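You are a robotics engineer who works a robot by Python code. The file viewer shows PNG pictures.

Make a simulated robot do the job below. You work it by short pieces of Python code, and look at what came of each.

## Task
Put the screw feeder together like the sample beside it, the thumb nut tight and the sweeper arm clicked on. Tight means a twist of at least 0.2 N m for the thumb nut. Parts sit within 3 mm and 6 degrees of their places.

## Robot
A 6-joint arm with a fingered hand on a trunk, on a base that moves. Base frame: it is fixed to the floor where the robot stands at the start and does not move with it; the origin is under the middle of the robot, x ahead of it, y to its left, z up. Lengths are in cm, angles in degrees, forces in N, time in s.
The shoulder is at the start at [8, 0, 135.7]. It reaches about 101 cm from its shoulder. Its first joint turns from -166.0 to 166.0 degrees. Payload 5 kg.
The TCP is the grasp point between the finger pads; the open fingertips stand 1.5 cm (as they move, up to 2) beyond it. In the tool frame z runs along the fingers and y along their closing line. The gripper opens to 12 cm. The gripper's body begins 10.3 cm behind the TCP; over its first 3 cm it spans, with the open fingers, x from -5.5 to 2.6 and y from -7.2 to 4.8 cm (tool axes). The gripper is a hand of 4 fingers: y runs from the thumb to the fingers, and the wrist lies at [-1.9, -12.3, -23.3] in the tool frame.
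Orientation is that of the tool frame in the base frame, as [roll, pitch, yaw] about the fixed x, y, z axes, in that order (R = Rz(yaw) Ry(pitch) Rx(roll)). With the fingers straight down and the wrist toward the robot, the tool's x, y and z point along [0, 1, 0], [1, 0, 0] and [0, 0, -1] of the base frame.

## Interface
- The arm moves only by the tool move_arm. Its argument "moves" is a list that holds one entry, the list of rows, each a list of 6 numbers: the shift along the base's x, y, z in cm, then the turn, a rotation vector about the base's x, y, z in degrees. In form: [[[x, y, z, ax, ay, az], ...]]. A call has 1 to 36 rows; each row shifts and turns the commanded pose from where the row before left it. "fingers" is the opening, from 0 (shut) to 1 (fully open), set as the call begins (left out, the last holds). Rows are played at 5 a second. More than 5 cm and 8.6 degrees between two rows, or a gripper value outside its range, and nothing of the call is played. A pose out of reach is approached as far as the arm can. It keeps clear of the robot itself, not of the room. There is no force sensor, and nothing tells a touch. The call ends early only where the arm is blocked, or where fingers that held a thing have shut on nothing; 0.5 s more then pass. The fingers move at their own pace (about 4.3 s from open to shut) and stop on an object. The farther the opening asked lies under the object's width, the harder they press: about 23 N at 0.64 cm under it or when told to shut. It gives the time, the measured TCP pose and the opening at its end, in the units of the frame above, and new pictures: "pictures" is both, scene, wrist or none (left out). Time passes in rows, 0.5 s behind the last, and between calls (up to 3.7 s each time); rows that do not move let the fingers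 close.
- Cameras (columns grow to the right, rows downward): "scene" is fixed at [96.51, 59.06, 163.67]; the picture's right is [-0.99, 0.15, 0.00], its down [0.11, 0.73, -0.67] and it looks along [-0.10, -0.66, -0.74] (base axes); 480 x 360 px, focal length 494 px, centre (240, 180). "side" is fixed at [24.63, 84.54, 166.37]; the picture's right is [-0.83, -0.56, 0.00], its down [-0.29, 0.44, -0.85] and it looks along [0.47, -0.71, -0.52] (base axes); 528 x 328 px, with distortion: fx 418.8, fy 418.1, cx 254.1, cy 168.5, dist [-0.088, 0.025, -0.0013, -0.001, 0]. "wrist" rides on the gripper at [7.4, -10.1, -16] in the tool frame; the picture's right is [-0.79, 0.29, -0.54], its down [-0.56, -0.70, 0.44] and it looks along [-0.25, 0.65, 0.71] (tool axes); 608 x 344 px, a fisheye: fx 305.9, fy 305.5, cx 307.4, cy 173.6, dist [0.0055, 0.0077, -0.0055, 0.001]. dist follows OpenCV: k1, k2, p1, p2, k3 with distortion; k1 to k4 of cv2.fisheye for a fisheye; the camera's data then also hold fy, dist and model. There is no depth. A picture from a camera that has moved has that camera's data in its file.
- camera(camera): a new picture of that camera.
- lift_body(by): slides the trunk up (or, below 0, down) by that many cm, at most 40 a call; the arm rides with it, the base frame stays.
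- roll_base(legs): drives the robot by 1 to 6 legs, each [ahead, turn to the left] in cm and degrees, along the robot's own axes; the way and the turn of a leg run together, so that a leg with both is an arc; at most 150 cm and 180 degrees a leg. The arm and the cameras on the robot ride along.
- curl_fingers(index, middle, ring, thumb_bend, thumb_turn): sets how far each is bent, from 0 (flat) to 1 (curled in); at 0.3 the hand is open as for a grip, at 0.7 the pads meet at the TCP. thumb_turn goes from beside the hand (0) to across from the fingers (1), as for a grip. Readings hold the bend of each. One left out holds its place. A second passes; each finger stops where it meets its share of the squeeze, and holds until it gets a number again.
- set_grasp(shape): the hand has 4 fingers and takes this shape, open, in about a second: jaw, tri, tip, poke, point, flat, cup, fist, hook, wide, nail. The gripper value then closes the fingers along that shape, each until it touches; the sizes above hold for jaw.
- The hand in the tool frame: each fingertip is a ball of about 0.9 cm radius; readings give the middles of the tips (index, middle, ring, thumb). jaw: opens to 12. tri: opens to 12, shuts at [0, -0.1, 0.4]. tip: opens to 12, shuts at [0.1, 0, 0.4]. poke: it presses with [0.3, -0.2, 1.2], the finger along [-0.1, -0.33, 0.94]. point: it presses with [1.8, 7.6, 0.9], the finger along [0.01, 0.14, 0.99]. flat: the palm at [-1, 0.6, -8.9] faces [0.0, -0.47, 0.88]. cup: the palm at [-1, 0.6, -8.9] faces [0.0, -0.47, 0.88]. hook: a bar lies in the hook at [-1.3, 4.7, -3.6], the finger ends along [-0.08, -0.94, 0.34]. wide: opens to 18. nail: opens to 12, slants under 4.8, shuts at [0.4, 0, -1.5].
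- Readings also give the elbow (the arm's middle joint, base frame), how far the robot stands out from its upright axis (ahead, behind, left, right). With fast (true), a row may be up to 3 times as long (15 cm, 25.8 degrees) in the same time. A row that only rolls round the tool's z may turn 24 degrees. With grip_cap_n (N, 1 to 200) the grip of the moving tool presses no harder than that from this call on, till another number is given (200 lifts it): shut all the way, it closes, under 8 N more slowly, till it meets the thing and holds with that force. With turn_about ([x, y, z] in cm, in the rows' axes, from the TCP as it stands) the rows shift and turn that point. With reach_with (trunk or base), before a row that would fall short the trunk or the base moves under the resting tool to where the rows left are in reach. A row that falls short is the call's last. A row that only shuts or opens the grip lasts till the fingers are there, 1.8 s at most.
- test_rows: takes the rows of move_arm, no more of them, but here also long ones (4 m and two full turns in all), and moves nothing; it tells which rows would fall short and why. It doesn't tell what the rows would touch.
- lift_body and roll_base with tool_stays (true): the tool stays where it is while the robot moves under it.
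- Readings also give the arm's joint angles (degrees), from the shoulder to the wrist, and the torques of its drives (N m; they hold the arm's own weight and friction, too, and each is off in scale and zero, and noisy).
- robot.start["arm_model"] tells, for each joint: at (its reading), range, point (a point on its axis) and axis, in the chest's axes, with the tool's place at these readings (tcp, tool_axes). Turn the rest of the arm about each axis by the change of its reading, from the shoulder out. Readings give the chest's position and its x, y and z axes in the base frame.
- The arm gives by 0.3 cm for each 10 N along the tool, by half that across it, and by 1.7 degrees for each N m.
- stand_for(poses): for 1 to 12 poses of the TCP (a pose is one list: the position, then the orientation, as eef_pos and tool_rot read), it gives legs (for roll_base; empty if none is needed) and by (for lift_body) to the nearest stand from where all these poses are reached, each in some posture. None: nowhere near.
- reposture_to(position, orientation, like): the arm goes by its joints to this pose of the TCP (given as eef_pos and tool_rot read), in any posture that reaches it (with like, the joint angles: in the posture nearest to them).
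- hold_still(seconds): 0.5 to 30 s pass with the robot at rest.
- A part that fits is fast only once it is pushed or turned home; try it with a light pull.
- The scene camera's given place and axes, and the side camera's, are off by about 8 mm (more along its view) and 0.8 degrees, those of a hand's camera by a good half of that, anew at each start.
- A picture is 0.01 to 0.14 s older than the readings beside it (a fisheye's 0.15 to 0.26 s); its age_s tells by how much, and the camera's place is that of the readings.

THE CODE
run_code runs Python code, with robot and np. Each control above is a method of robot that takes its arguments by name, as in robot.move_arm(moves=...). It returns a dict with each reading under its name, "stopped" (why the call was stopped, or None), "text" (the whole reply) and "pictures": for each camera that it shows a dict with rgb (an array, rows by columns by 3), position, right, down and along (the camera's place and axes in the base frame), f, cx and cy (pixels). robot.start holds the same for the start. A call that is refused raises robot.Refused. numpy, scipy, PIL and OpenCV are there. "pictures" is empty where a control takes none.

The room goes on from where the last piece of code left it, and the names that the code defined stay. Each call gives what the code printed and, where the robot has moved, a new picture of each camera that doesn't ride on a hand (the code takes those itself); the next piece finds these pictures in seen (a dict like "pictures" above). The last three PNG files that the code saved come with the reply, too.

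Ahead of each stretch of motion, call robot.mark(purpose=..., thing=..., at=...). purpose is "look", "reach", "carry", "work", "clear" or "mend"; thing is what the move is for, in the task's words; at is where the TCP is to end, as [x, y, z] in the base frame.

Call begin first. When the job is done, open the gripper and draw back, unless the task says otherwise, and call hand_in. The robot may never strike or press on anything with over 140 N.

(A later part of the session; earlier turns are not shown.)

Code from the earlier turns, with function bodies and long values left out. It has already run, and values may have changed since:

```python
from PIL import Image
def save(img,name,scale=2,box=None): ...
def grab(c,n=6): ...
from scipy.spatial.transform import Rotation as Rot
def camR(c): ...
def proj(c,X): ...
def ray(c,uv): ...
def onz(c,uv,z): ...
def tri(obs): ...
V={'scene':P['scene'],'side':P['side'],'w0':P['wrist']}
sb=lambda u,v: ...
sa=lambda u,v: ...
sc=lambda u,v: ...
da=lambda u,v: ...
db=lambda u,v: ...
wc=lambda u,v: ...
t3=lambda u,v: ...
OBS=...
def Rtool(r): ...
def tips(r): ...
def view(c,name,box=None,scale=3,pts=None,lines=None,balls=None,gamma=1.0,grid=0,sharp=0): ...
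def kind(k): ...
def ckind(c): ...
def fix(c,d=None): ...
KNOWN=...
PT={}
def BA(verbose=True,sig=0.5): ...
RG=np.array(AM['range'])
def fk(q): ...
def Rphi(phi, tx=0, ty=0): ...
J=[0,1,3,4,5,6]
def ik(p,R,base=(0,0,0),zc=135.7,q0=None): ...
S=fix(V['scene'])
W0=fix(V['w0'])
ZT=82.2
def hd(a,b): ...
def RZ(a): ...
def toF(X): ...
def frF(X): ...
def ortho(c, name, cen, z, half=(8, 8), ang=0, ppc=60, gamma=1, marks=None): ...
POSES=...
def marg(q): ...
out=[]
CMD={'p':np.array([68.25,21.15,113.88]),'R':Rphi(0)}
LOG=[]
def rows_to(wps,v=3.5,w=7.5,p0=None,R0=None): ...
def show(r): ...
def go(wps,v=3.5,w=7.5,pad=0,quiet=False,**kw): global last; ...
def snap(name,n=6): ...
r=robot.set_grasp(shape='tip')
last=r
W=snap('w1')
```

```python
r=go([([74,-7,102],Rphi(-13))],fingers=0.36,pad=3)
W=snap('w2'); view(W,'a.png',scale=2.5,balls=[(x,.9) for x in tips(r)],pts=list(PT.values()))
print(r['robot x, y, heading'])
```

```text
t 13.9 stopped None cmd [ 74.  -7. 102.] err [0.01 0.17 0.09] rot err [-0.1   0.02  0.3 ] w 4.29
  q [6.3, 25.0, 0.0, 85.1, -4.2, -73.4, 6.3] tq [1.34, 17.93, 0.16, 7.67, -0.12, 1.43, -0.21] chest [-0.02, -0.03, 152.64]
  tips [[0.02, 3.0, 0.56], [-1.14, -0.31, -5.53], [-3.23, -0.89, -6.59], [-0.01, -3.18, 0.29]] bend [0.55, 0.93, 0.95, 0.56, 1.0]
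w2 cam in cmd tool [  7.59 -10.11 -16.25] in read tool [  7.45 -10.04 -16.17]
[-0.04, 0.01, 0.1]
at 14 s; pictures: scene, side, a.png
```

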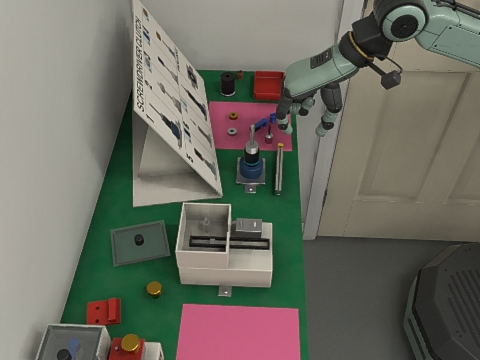

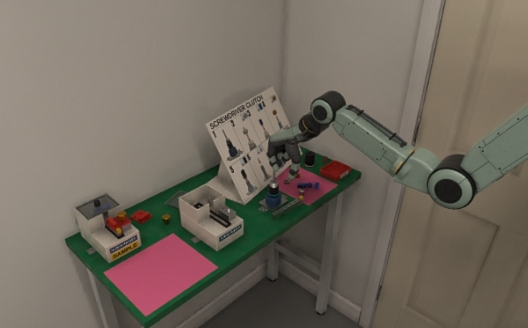

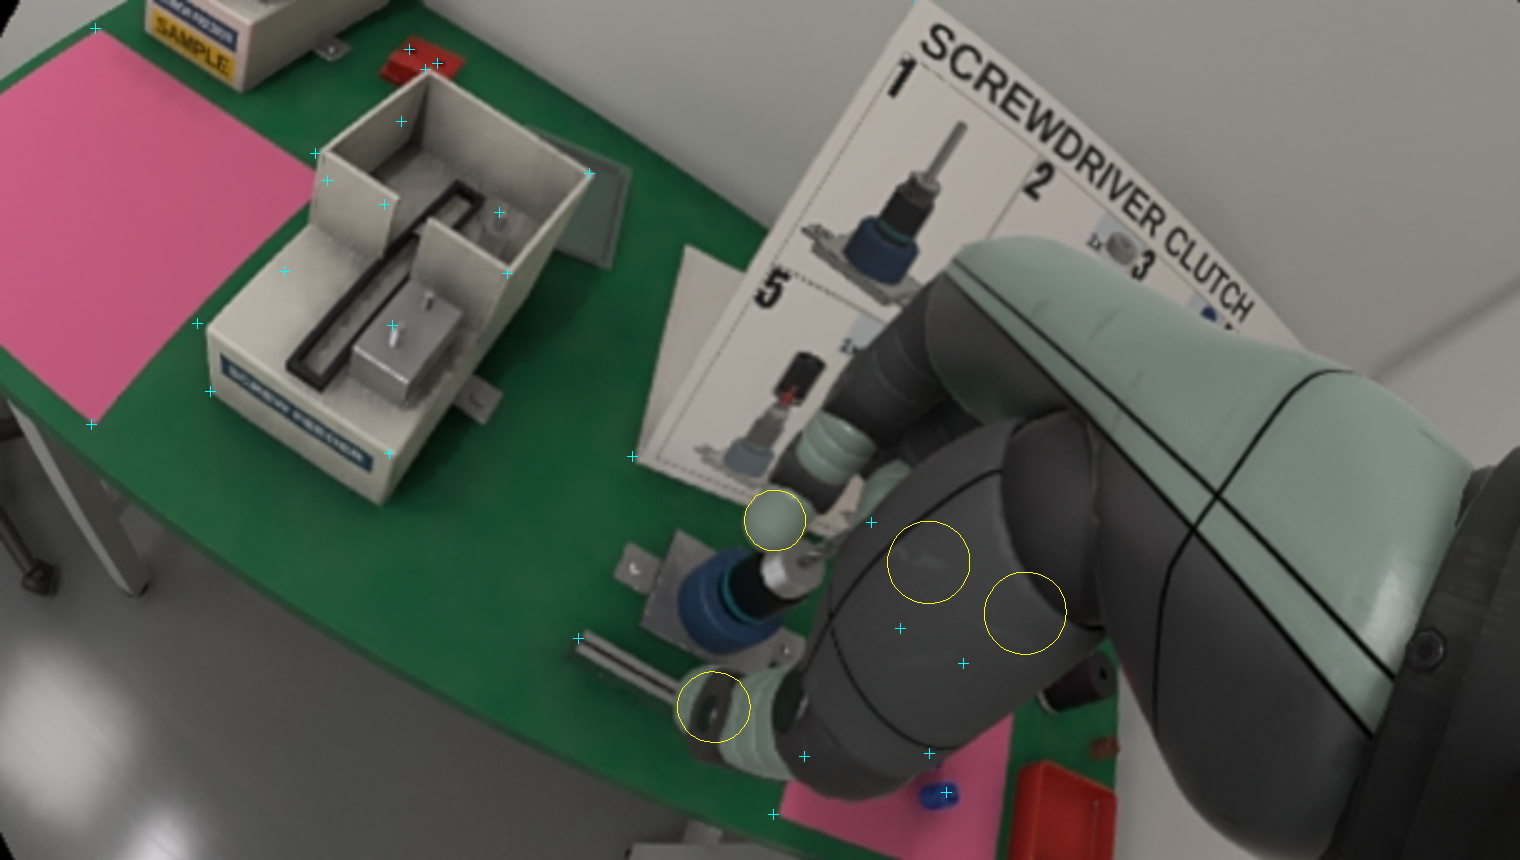

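```python
V['scene2']=grab('scene',3); V['side2']=grab('side',3); r2=last
view(W,'a.png',(70,15,260,210),7,gamma=.8)
view(W,'b.png',(215,180,345,320),8,gamma=.7)
def multi(name,ims):
    w=sum(i.width for i in ims); h=max(i.height for i in ims); o=Image.new('RGB',(w,h)); x=0
    for i in ims: o.paste(i,(x,0)); x+=i.width
    o.save('/workdir/runs/start0/'+name)
import io
def vw(c,*a,**k):
    b=io.BytesIO(); b.name='t.png'; return view(c,b,*a,**k)
B=[(x,.9) for x in tips(r2)[[0,3]]]
multi('c.png',[vw(fix(V['scene2']),(265,85,345,145),10,balls=B),vw(fix(V['side2']),(255,140,330,225),10,balls=B,gamma=.6)])
print(proj(fix(V['scene2']),tips(r2)[[0,3]]),proj(fix(V['side2']),tips(r2)[[0,3]]),proj(W,tips(r2)[[0,3]]))
```

```text
[[287.23 129.5 ]
 [320.48 130.38]] [[276.37 168.92]
 [292.07 176.32]] [[309.97 208.2 ]
 [285.59 282.88]]
at 14 s; pictures: a.png, b.png, c.png
```

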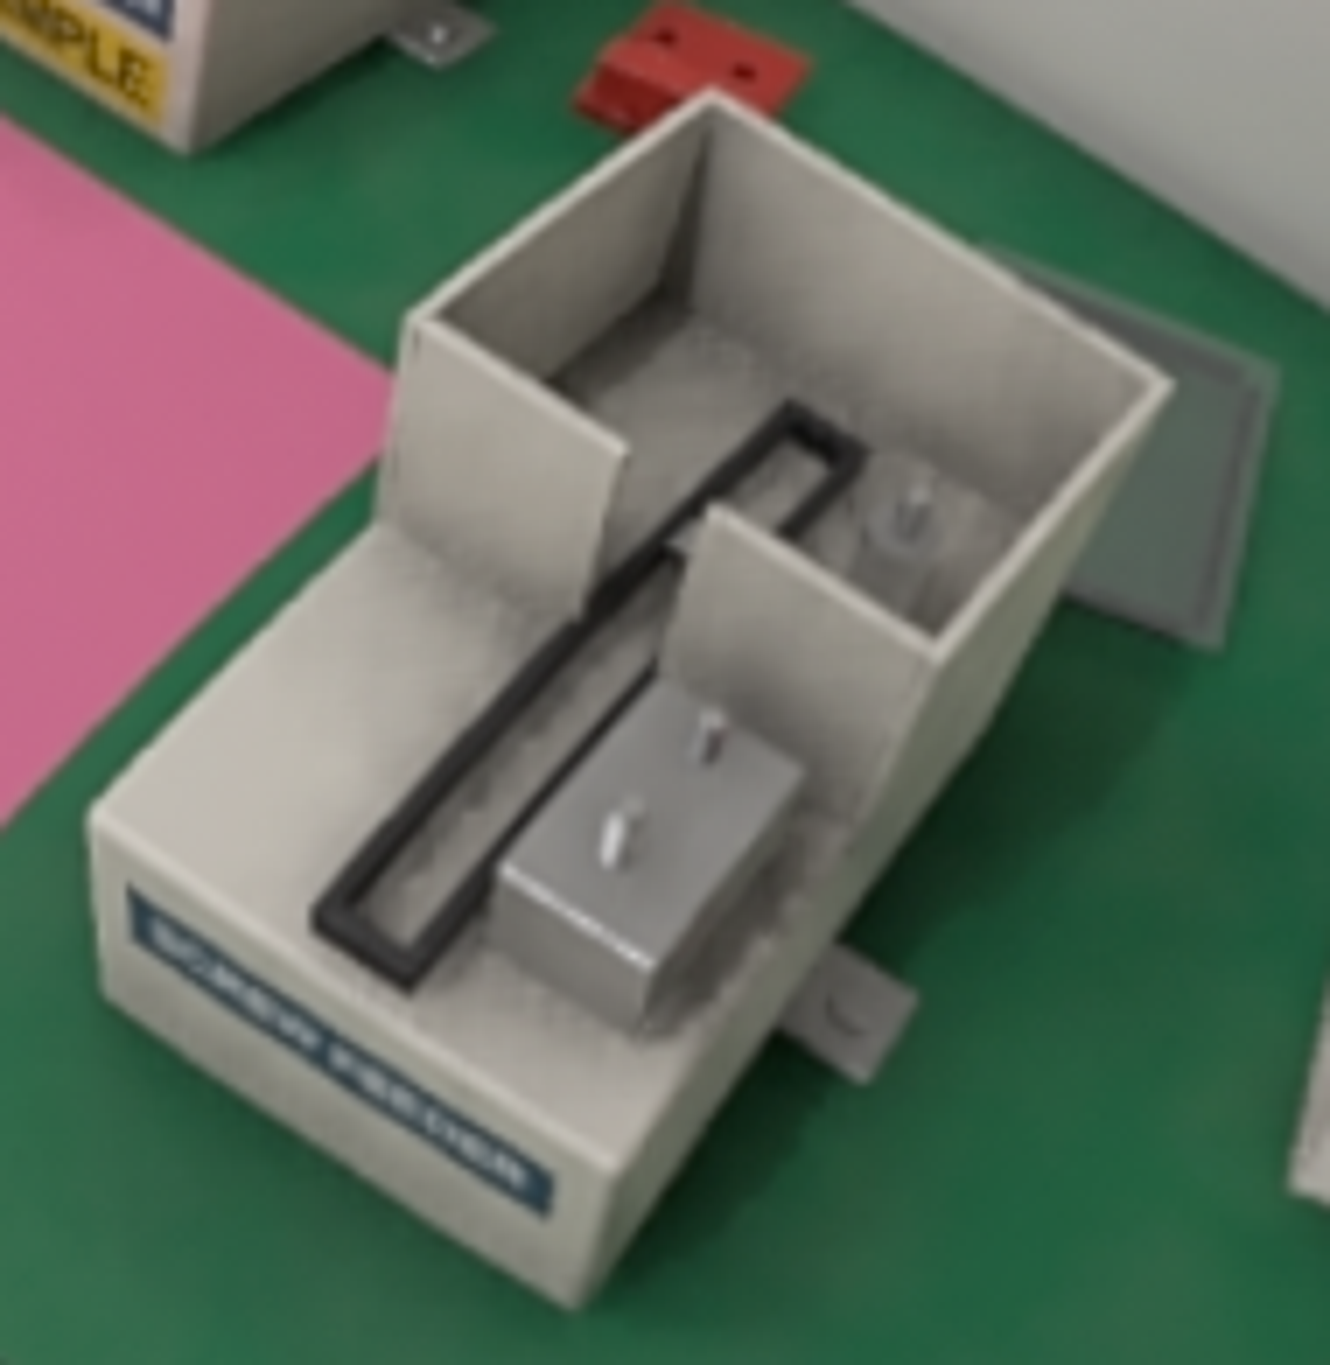

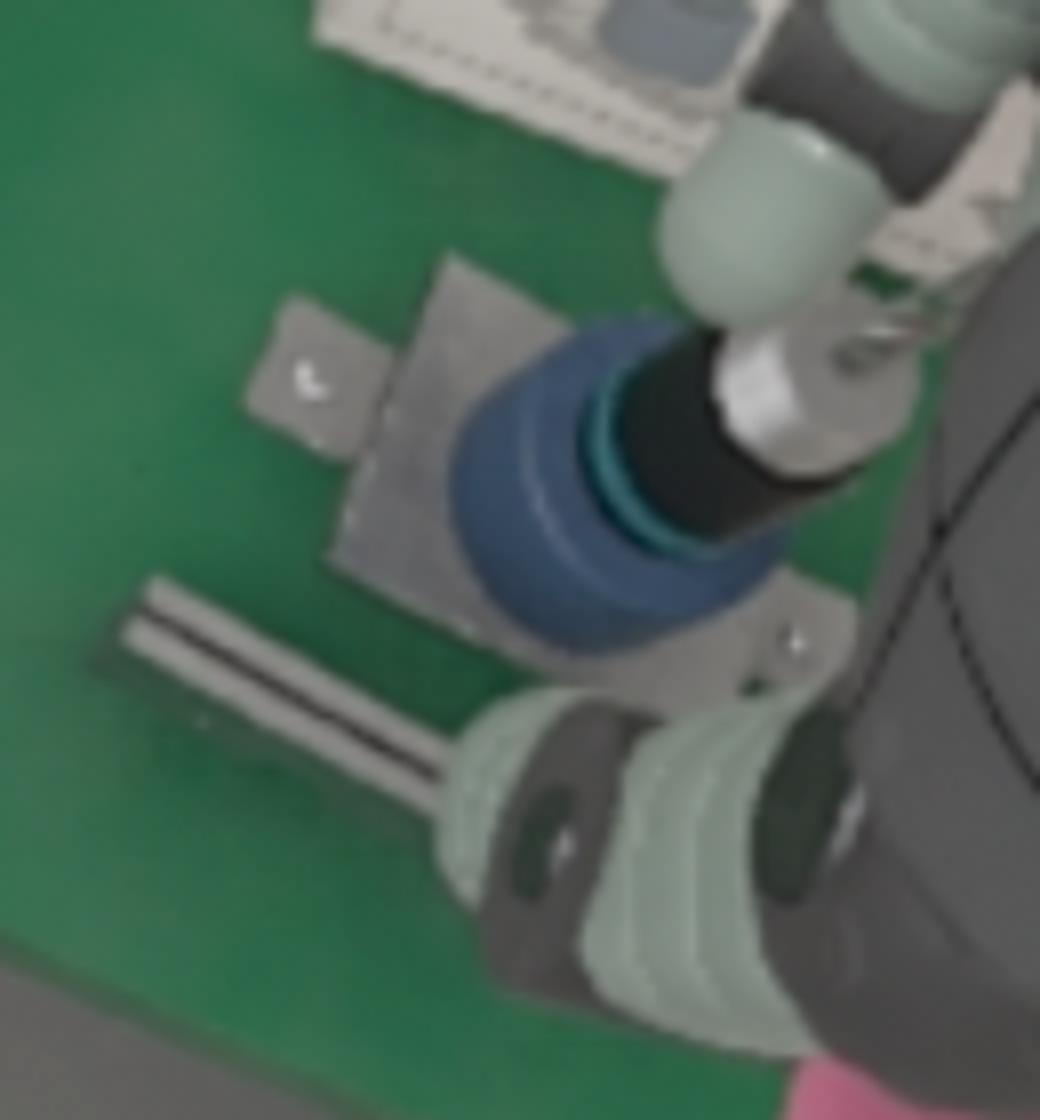

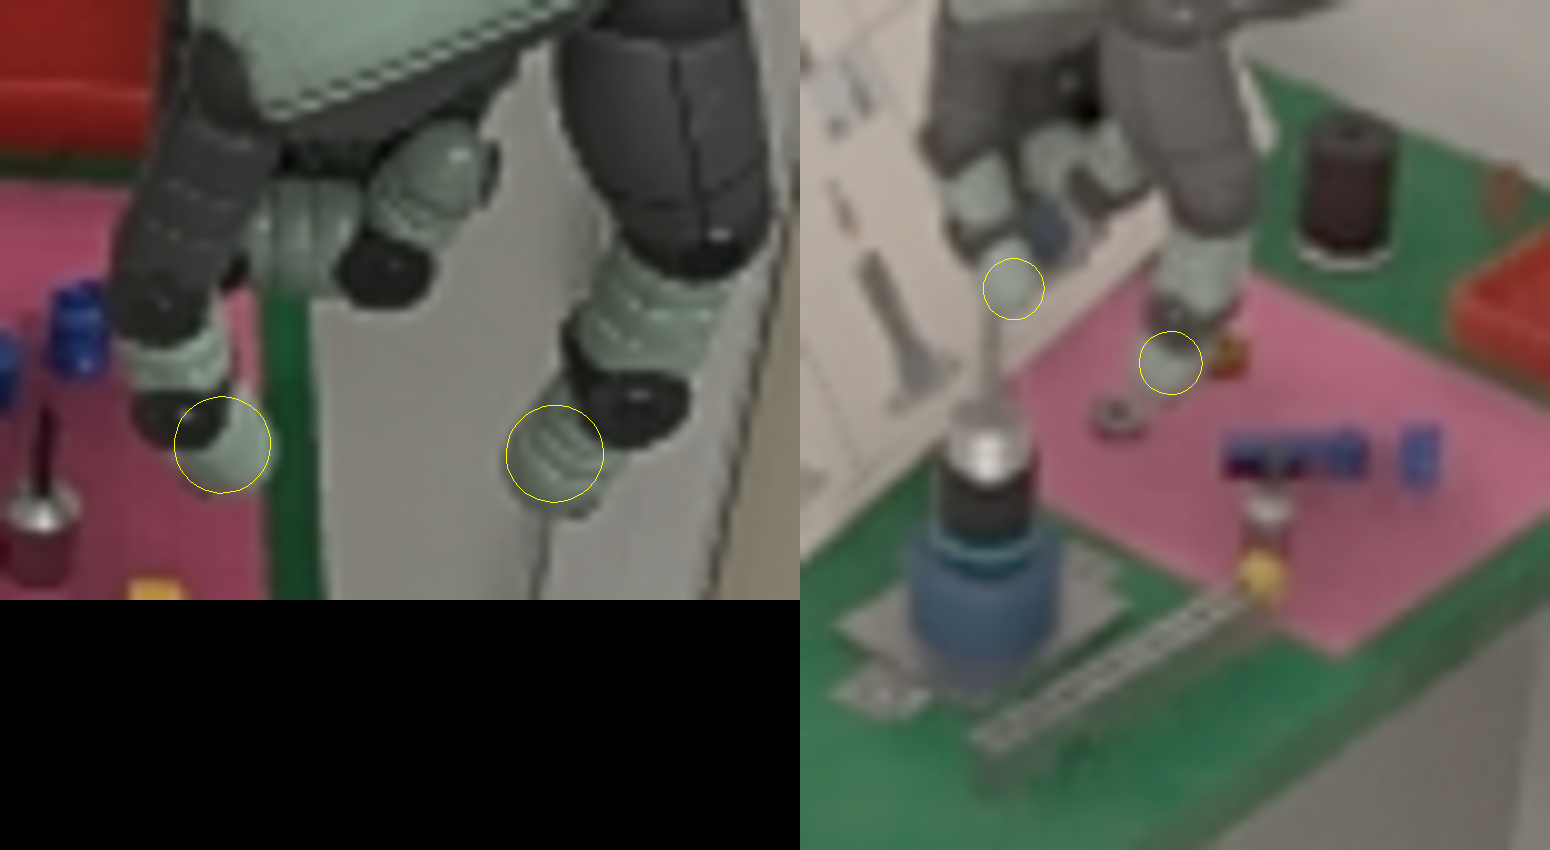

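```python
def Z(box,s): return lambda u,v:(box[0]+u/s,box[1]+v/s)
def add(view_,f,d):
    for k,uv in d.items(): OBS.setdefault(k,{})[view_]=f(*uv)
add('w2',Z((70,15),7),{'hA':(1174,382),'hB':(936,666),'hC':(713,87),'hD':(408,317),'b_top_fl':(87,818),'b_bot_fl':(104,997),'b_top_fr':(612,1175),'hole1':(743,73),'hole2':(664,36),
 'stud':(625,808),'post':(919,488),'blk_fl':(498,872),'blk_fr':(646,968),'blk_br':(806,768),'ch_fl':(310,912),'ch_fr':(407,977),'ch_br':(868,447),'ch_bl':(792,397),'dowel':(711,717),'slot_l':(620,460),'slot_r':(706,516),'lid1':(1224,650),'lid2':(1282,368),'s_bot_fr':(188,156),'stab':(437,30)})
add('w2',Z((215,180),8),{'railend':(138,604),'ctab':(312,378),'cpl1':(450,251),'cpl2':(332,556)})
add('w2',Z((0,0),2.5),{'m_fr':(96,424),'m_bl':(99,30),'m2_fl':(779,815)})
add('scene',sb,{'blk_fl':(1295,335),'blk_fr':(1297,232),'blk_br':(1096,224),'ch_fr':(1358,393),'ch_br':(722,365),'dowel':(1128,254),'lid1':(512,238),'lid2':(80,318)})
add('scene',sa,{'ctab':(608,1290),'cpl1':(460,1226),'cpl2':(752,1237)})
add('side',da,{'blk_fl':(1350,335),'blk_fr':(1408,300),'ch_fl':(1335,410),'ch_fr':(1368,388),'ch_br':(1110,222),'slot_l':(1192,232),'slot_r':(1230,207),'lid2':(960,122),'s_bot_fr':(652,567)})
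add('w0',wc,{'s_bot_fr':(537,1055),'stab':(790,893)})
del OBS['b_top_fl']['w0']
def toolpose(c):
    # the tool pose that the wrist picture's camera data imply
    Rc=camR(c); R=Rc@RC0.T; return c['position']-R@TC0,R
RC0=camR({'right':[-0.79,0.29,-0.54],'down':[-0.56,-0.70,0.44],'along':[-0.25,0.65,0.71]}); TC0=np.array([7.4,-10.1,-16.03])
for k in ['w0','w1','w2']:
    p,R=toolpose(V[k]); print(k,p,Rot.from_matrix(R).as_euler('xyz',degrees=True))
T2=CMD['p']+np.array(r2['fingertips'])@CMD['R'].T+[0,.1,.08]
KNOWN+=[('scene',T2[0],(287.8,130.0),.8),('scene',T2[3],(320.7,131.5),.8),('side',T2[0],(275.6,168.7),.7),('side',T2[3],(291.7,177.2),.7),('w2',T2[0],(309.2,209.5),1.5)]
BA()
r=robot.roll_base(legs=[[10,45],[30,0],[9,-35]],tool_stays=True); show(r); print(r['text']); last=r
W=snap('w3'); view(W,'a.png',scale=2.5,balls=[(x,.9) for x in tips(r)],pts=list(PT.values()))
```

```text
w0 [ 68.3   21.03 113.87] [179.92   0.03  90.  ]
w1 [ 68.33  21.04 113.83] [179.93   0.03  90.  ]
w2 [ 74.06  -6.86 102.26] [179.91   0.19  77.05]
{'scene': array([ 0.48,  0.32, -0.97,  0.22, -0.11, -0.84]), 'side': array([ 0.6 ,  0.31, -0.08,  0.28,  0.34, -0.18]), 'wrist': array([ 0.32, -0.2 , -0.08, -0.05,  0.15,  0.6 ])} sd [0.28 0.23 0.24 0.14 0.18 0.21 0.29 0.3  0.29 0.14 0.14 0.19 0.08 0.08 0.13 0.13 0.16 0.15]
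hA [97.76  0.4  93.  ] sd [0.13 0.12 0.14] {'scene': 0.3, 'side': 0.5, 'w2': 0.2}
hB [88.94  2.07 92.98] sd [0.11 0.11 0.13] {'scene': 0.4, 'side': 0.4, 'w2': 0.4}
hC [99.78 11.08 92.98] sd [0.14 0.13 0.14] {'scene': 0.2, 'side': 0.5, 'w2': 0.1}
hD [90.84 12.69 93.01] sd [0.12 0.12 0.13] {'scene': 0.5, 'side': 0.6, 'w2': 0.6}
b_bot_fl [83.21 14.05 82.07] sd [0.13 0.11 0.14] {'scene': 0.5, 'side': 0.3, 'w0': 1.0, 'w2': 0.4}
b_top_fl [83.1  14.05 87.97] sd [0.12 0.11 0.13] {'scene': 0.2, 'side': 0.4, 'w2': 0.2}
b_top_fr [81.14  3.6  87.97] sd [0.11 0.1  0.14] {'scene': 0.3, 'side': 0.1, 'w2': 0.2}
b_bot_bl [99.7  10.97 82.03] sd [0.17 0.17 0.15] {'scene': 0.0, 'side': 0.1}
nut [104.44  12.7   84.76] sd [0.18 0.23 0.32] {'scene': 0.0, 'side': 0.0}
m_br [99.58 15.16 82.03] sd [0.17 0.15 0.15] {'scene': 0.3, 'side': 0.3, 'w0': 0.2}
m_fr [78.95 18.98 82.01] sd [0.13 0.11 0.14] {'scene': 0.4, 'side': 0.1, 'w0': 0.4, 'w2': 0.3}
m_bl [103.81  38.68  81.99] sd [0.24 0.17 0.15] {'side': 0.3, 'w0': 0.4, 'w2': 0.6}
m_fl [83.25 42.39 82.02] sd [0.19 0.14 0.15] {'side': 0.2, 'w0': 0.2}
snut [107.27  26.61  93.39] sd [0.18 0.15 0.2 ] {'scene': 0.1, 'side': 0.2, 'w0': 0.3}
hole1 [114.87  14.18  82.45] sd [0.2  0.17 0.21] {'scene': 0.1, 'side': 0.0, 'w0': 0.1, 'w2': 0.1}
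hole2 [114.81  16.72  82.51] sd [0.21 0.17 0.21] {'scene': 0.1, 'side': 0.1, 'w0': 0.3, 'w2': 0.1}
yel [ 74.43 -20.87  84.84] sd [0.14 0.32 0.31] {'scene': 0.0, 'side': 0.0}
railend [77.56 -7.64 84.23] sd [0.11 0.12 0.21] {'scene': 0.3, 'side': 0.5, 'w2': 0.2}
hub [ 76.45 -31.16  83.68] sd [0.15 0.39 0.35] {'scene': 0.1, 'side': 0.1}
spring [ 74.   -32.29  84.13] sd [0.15 0.39 0.34] {'scene': 0.0, 'side': 0.1}
brass [ 83.63 -35.07  82.83] sd [0.16 0.37 0.31] {'scene': 0.2, 'side': 0.2, 'w0': 0.4}
washer [ 84.75 -29.09  82.86] sd [0.16 0.33 0.3 ] {'scene': 0.1, 'side': 0.2, 'w0': 0.3}
m2_fl [ 71.43 -21.23  82.03] sd [0.1  0.14 0.15] {'scene': 0.4, 'side': 0.1, 'w2': 0.2}
spindle [ 82.15 -15.59  96.22] sd [0.12 0.22 0.2 ] {'scene': 0.5, 'side': 0.1, 'w0': 0.6}
stud [85.01  5.57 91.52] sd [0.11 0.1  0.14] {'scene': 0.3, 'side': 0.2, 'w2': 0.2}
post [93.89  3.71 91.45] sd [0.13 0.12 0.15] {'scene': 0.1, 'side': 0.2, 'w2': 0.1}
tab [91.7  13.9  82.38] sd [0.15 0.15 0.21] {'scene': 0.2, 'side': 0.2, 'w0': 0.2}
sign_top [104.57  -9.01 108.21] sd [0.16 0.31 0.26] {'scene': 0.1, 'side': 0.1}
sign_bot [89.51 -8.94 82.67] sd [0.15 0.29 0.32] {'scene': 0.1, 'side': 0.1}
blk_fl [83.92  7.04 90.19] sd [0.11 0.1  0.14] {'w2': 0.1, 'scene': 0.2, 'side': 0.4}
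blk_fr [83.35  4.28 90.34] sd [0.11 0.1  0.15] {'w2': 0.1, 'scene': 0.5, 'side': 0.5}
blk_br [88.03  3.32 90.36] sd [0.12 0.11 0.15] {'w2': 0.0, 'scene': 0.0}
ch_fl [82.73  9.67 88.85] sd [0.14 0.11 0.2 ] {'w2': 0.0, 'side': 0.1}
ch_fr [82.49  7.81 88.7 ] sd [0.11 0.1  0.15] {'w2': 0.1, 'scene': 0.2, 'side': 0.3}
ch_br [97.07  5.1  88.78] sd [0.14 0.12 0.16] {'w2': 0.1, 'scene': 0.3, 'side': 0.4}
dowel [87.49  5.02 91.26] sd [0.12 0.11 0.15] {'w2': 0.2, 'scene': 0.3}
slot_l [90.17  8.25 92.84] sd [0.18 0.11 0.2 ] {'w2': 0.1, 'side': 0.2}
slot_r [89.69  6.5  93.04] sd [0.19 0.11 0.21] {'w2': 0.2, 'side': 0.5}
lid1 [102.24  -4.1   82.85] sd [0.17 0.15 0.21] {'w2': 0.2, 'scene': 0.3}
lid2 [113.17  -3.01  82.76] sd [0.2  0.17 0.22] {'w2': 0.1, 'scene': 0.0, 'side': 0.3}
s_bot_fr [103.5   24.69  81.99] sd [0.22 0.15 0.21] {'w2': 0.3, 'side': 0.4, 'w0': 0.3}
stab [111.19  21.93  82.36] sd [0.32 0.18 0.29] {'w2': 0.0, 'w0': 0.1}
ctab [ 83.03 -10.35  82.35] sd [0.13 0.14 0.23] {'w2': 0.1, 'scene': 0.2}
cpl1 [ 86.06 -12.26  82.83] sd [0.14 0.15 0.23] {'w2': 0.1, 'scene': 0.1}
cpl2 [ 79.78 -11.04  82.96] sd [0.12 0.14 0.24] {'w2': 0.2, 'scene': 0.3}
t 32.1 stopped None cmd [ 74.  -7. 102.] err [0.21 0.44 0.01] rot err [-0.07  0.12 -0.  ] w 4.32
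  q [76.5, 5.6, 0.0, 113.0, 28.7, -93.8, -44.9] tq [2.29, 9.23, 0.13, 6.5, 1.16, 0.87, -0.21] chest [38.08, 29.03, 152.68]
  tips [[0.06, 3.05, 0.47], [-1.14, -0.31, -5.53], [-3.23, -0.89, -6.59], [-0.01, -3.18, 0.29]] bend [0.55, 0.93, 0.95, 0.56, 1.0]
time_s: 32.1
eef_pos: [74.21, -6.56, 102.01]
tool_rot: [-179.9, 0.1, 77.0]
width: 4.32
shape: tip
bend: [0.55, 0.93, 0.95, 0.56, 1.0]
fingertips: [[0.06, 3.05, 0.47], [-1.14, -0.31, -5.53], [-3.23, -0.89, -6.59], [-0.01, -3.18, 0.29]]
joint angles: [76.5, 5.6, 0.0, 113.0, 28.7, -93.8, -44.9]
joint torques: [2.29, 9.23, 0.13, 6.5, 1.16, 0.87, -0.21]
elbow: [48.97, 23.29, 112.59]
trunk travel left (down, up): [-80.5, 3.5]
robot x, y, heading: [38.16, 28.78, 10.1]
stands out: [35.3, 29.6, 33.8, 48.3]
chest position: [38.08, 29.03, 152.68]
chest axes: [[0.984, 0.1784, 0.0001], [-0.1784, 0.984, 0.0001], [-0.0001, -0.0001, 1.0]]
w3 cam in cmd tool [  7.75 -10.01 -16.12] in read tool [  7.24 -10.14 -16.1 ]
at 32 s; pictures: scene, side, a.png
```

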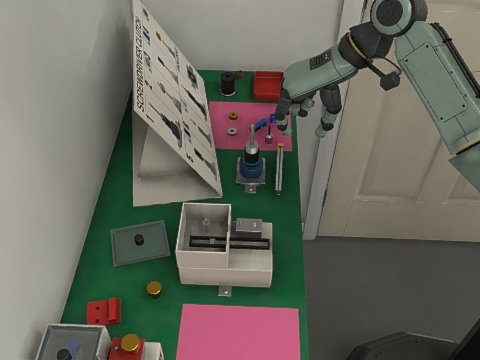

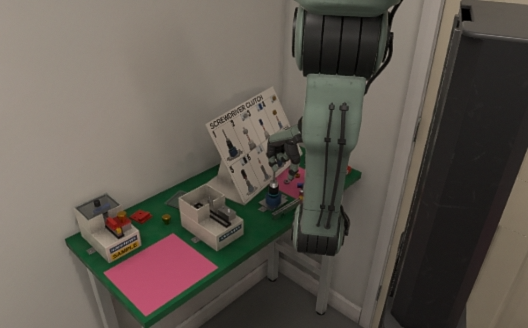

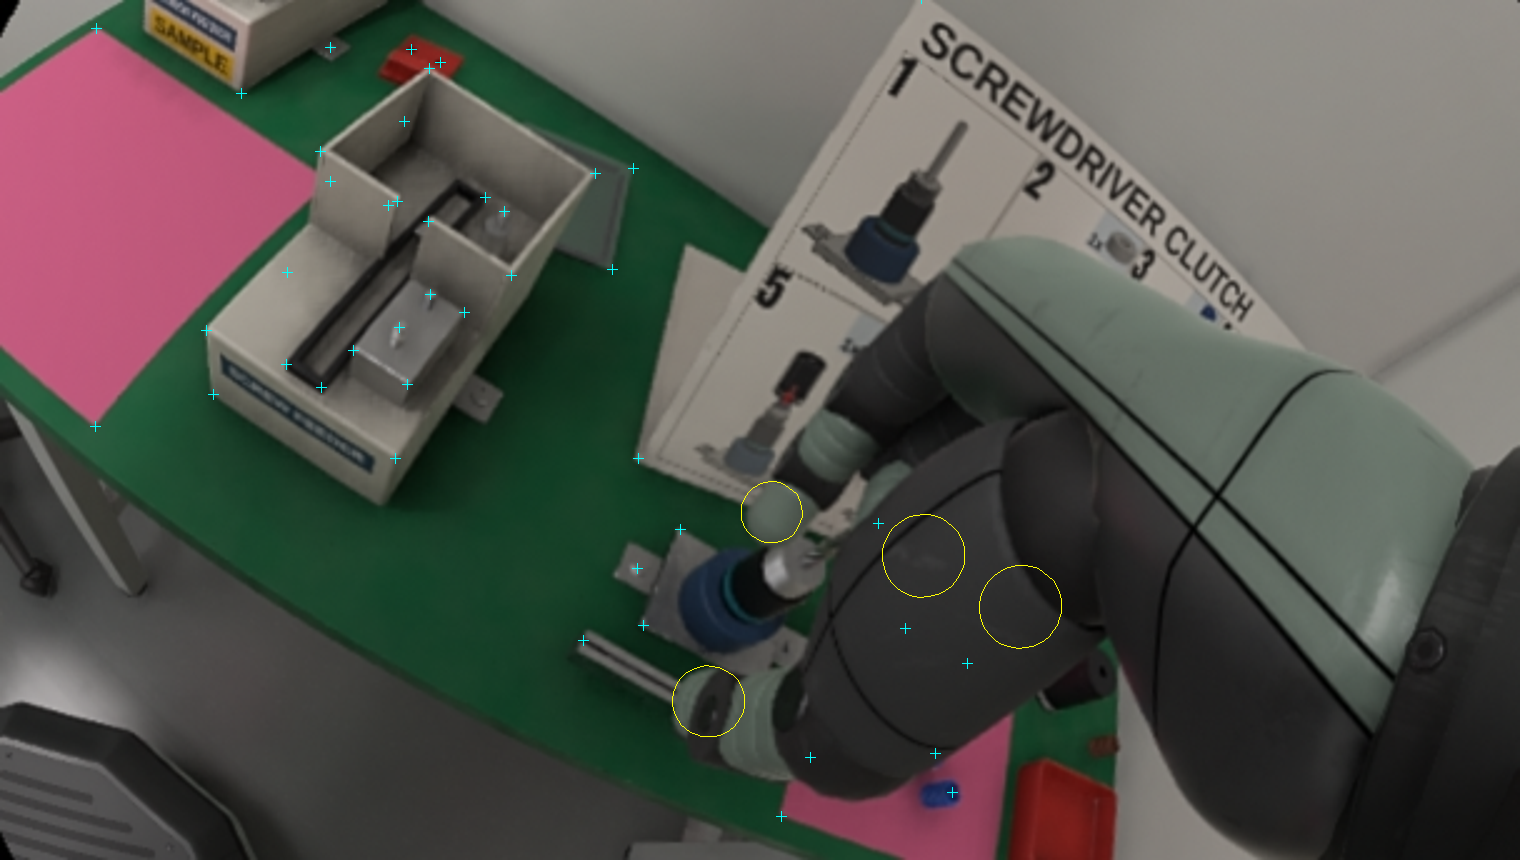

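```python
def onplane(c,uv,p0,n):
    d=ray(c,uv); return c['position']+d*((np.array(p0)-c['position'])@n)/(d@n)
S=fix(V['scene']); D=fix(V['side'])
def tool_pt(c,uv,p,R,x):
    return R.T@(onplane(c,uv,p+R[:,0]*x,R[:,0])-p)
p2=np.array([74,-6.9,102.08]); R2=Rphi(-13); f=Z((265,85),10)
for n,uv,x in [('iPIP',(160,303),1.5),('iDIP',(187,417),1.15),('mDIP',(395,268),-0.15),('mDIPlow',(385,310),-0.3),('mPIP',(228,268),-0.1),('tIP',(640,402),1.1),('tMP',(718,237),1.3)]:
    print(n,tool_pt(S,f(*uv),p2,R2,x))
p1=np.array([68.25,21.15,113.88]); f=Z((300,60),6)
for n,uv,x in [('iPIP',(445,778),1.5),('iDIP',(375,858),1.2),('mDIP',(638,708),-0.15),('iMCP',(580,605),1.6),('mMCP edge',(475,510),-1.2),('mPIP edge',(410,660),-1.2),('rMCP edge',(462,410),-3.4),('rPIP edge',(424,570),-3.4)]:
    print(n,tool_pt(S,f(*uv),p1,Rphi(0),x))
def circ(c,r,z,n=24): 
    t=np.linspace(0,2*np.pi,n+1); return np.c_[c[0]+r*np.cos(t),c[1]+r*np.sin(t),z+0*t]
sp=(82.15,-15.5)
L=[circ(sp,2.6,83),circ(sp,2.6,85.7),circ(sp,1.55,86.3),circ(sp,1.55,89.6),circ(sp,1.25,91.2),circ(sp,.35,96.2)]
multi('a.png',[vw(fix(V['scene2']),(230,115,295,200),9,lines=L),vw(fix(V['w2']),(250,190,345,285),8,lines=L,gamma=.7)])
view(fix(V['scene2']),'b.png',(265,0,440,145),8,gamma=.6)
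```

```text
iPIP [ 1.5   4.54 -4.18]
iDIP [ 1.15  3.85 -1.21]
mDIP [-0.15  0.31 -3.96]
mDIPlow [-0.3   0.37 -2.83]
mPIP [-0.1   3.32 -3.76]
tIP [ 1.1  -4.32 -2.21]
tMP [ 1.3 -5.1 -6.3]
iPIP [ 1.5   5.46 -4.37]
iDIP [ 1.2   6.3  -1.57]
mDIP [-0.15  0.58 -4.01]
iMCP [ 1.6   3.86 -9.34]
mMCP edge [-1.2   5.03 -9.38]
mPIP edge [-1.2   5.48 -5.08]
rMCP edge [ -3.4    4.7  -10.05]
rPIP edge [-3.4   4.53 -5.45]
at 32 s; pictures: a.png, b.png
```

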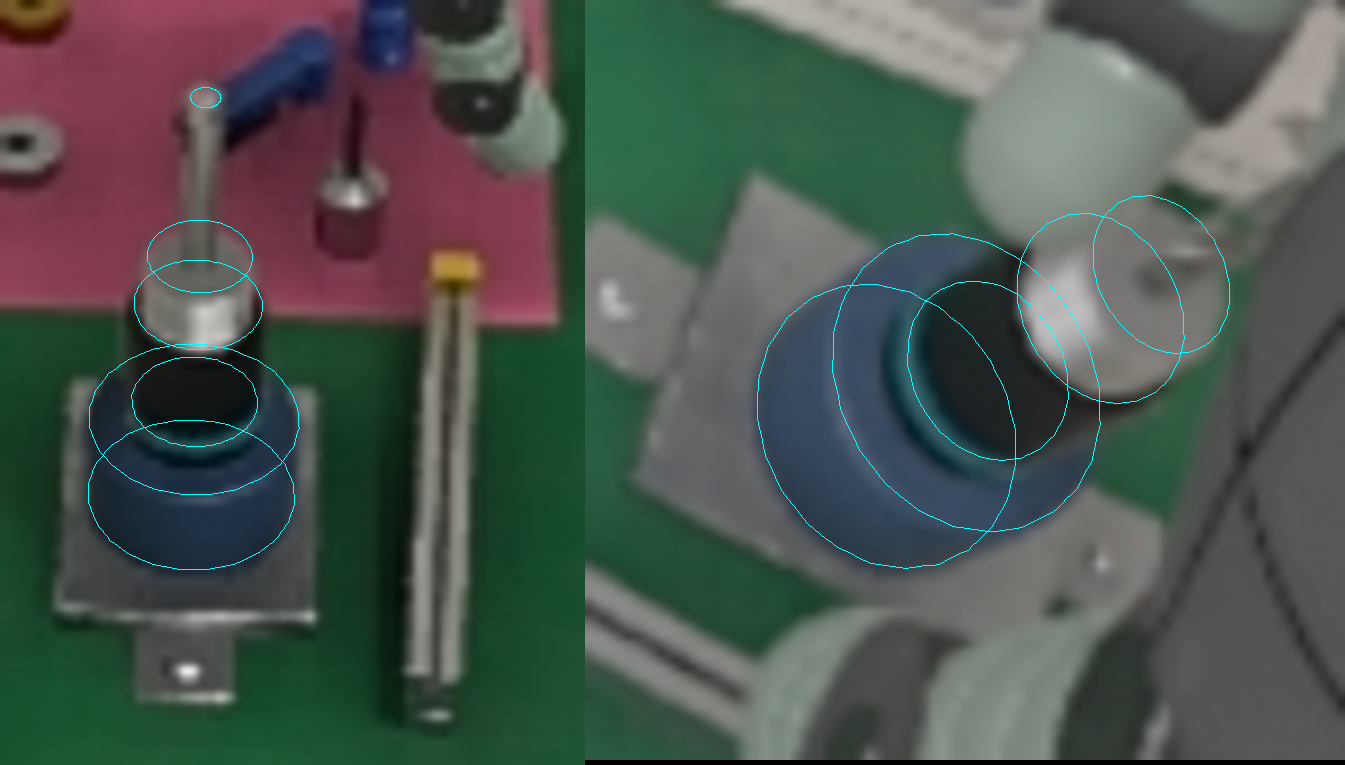

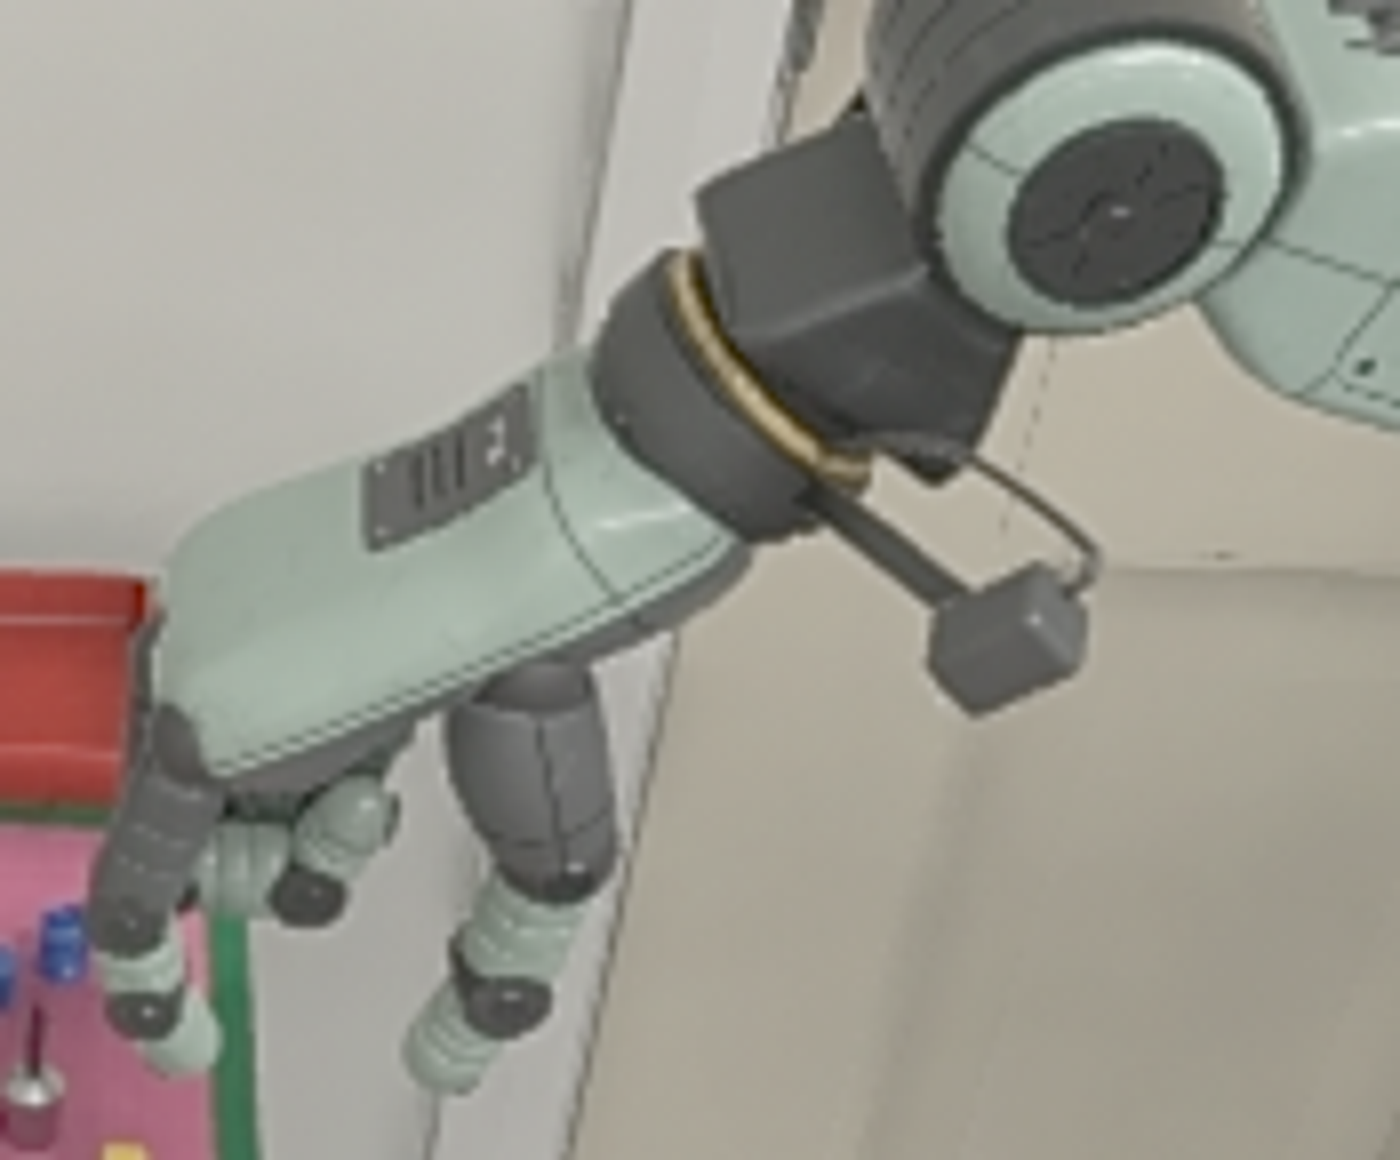

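```python
ZT=82.03
CMD['p']=np.array([74.05,-6.85,102.1])
RAILH=hd(PT['yel'],PT['railend']); print(RAILH)
dr=RZ(RAILH)[:,0]
G=PT['railend']-5.0*dr; print(G)
RG_=Rphi(RAILH-90,-4)
robot.mark(purpose='reach',thing='rail',at=[G[0],G[1],84.1])
r=go([([G[0]-1.6,G[1]+1.6,95],RG_,1.6),([G[0]-0.4,G[1]+.1,88],RG_,1.6)],fingers=0.22)
W=snap('w4'); V['scene4']=grab('scene',3)
def ctips(r=None): return CMD['p']+np.array((r or last)['fingertips'])@CMD['R'].T
B=[(x,.9) for x in ctips()[[0,3]]]
view(W,'a.png',scale=2.5,balls=B,pts=list(PT.values()),gamma=.8)
view(fix(V['scene4']),'b.png',(230,115,330,205),10,balls=B)
```

```text
76.70750270914225
[ 76.41 -12.51  84.23]
t 34.8 stopped None cmd [ 76.01 -12.41  88.  ] err [ 0.29  0.04 -0.22] rot err [ 0.1  -0.02 -0.01] w 2.58
  q [78.7, 9.5, 0.0, 82.1, 35.2, -69.3, -61.2] tq [1.48, 11.41, 1.07, 7.39, 1.3, 0.67, -0.25] chest [38.1, 29.01, 152.68]
  tips [[0.13, 2.29, 0.47], [-1.16, -0.31, -5.44], [-3.25, -0.8, -6.66], [-0.01, -2.31, 0.39]] bend [0.61, 0.93, 0.95, 0.62, 1.0]
w4 cam in cmd tool [  7.38  -9.93 -15.87] in read tool [  7.3  -10.19 -16.1 ]
at 35 s; pictures: scene, side, a.png, b.png
```

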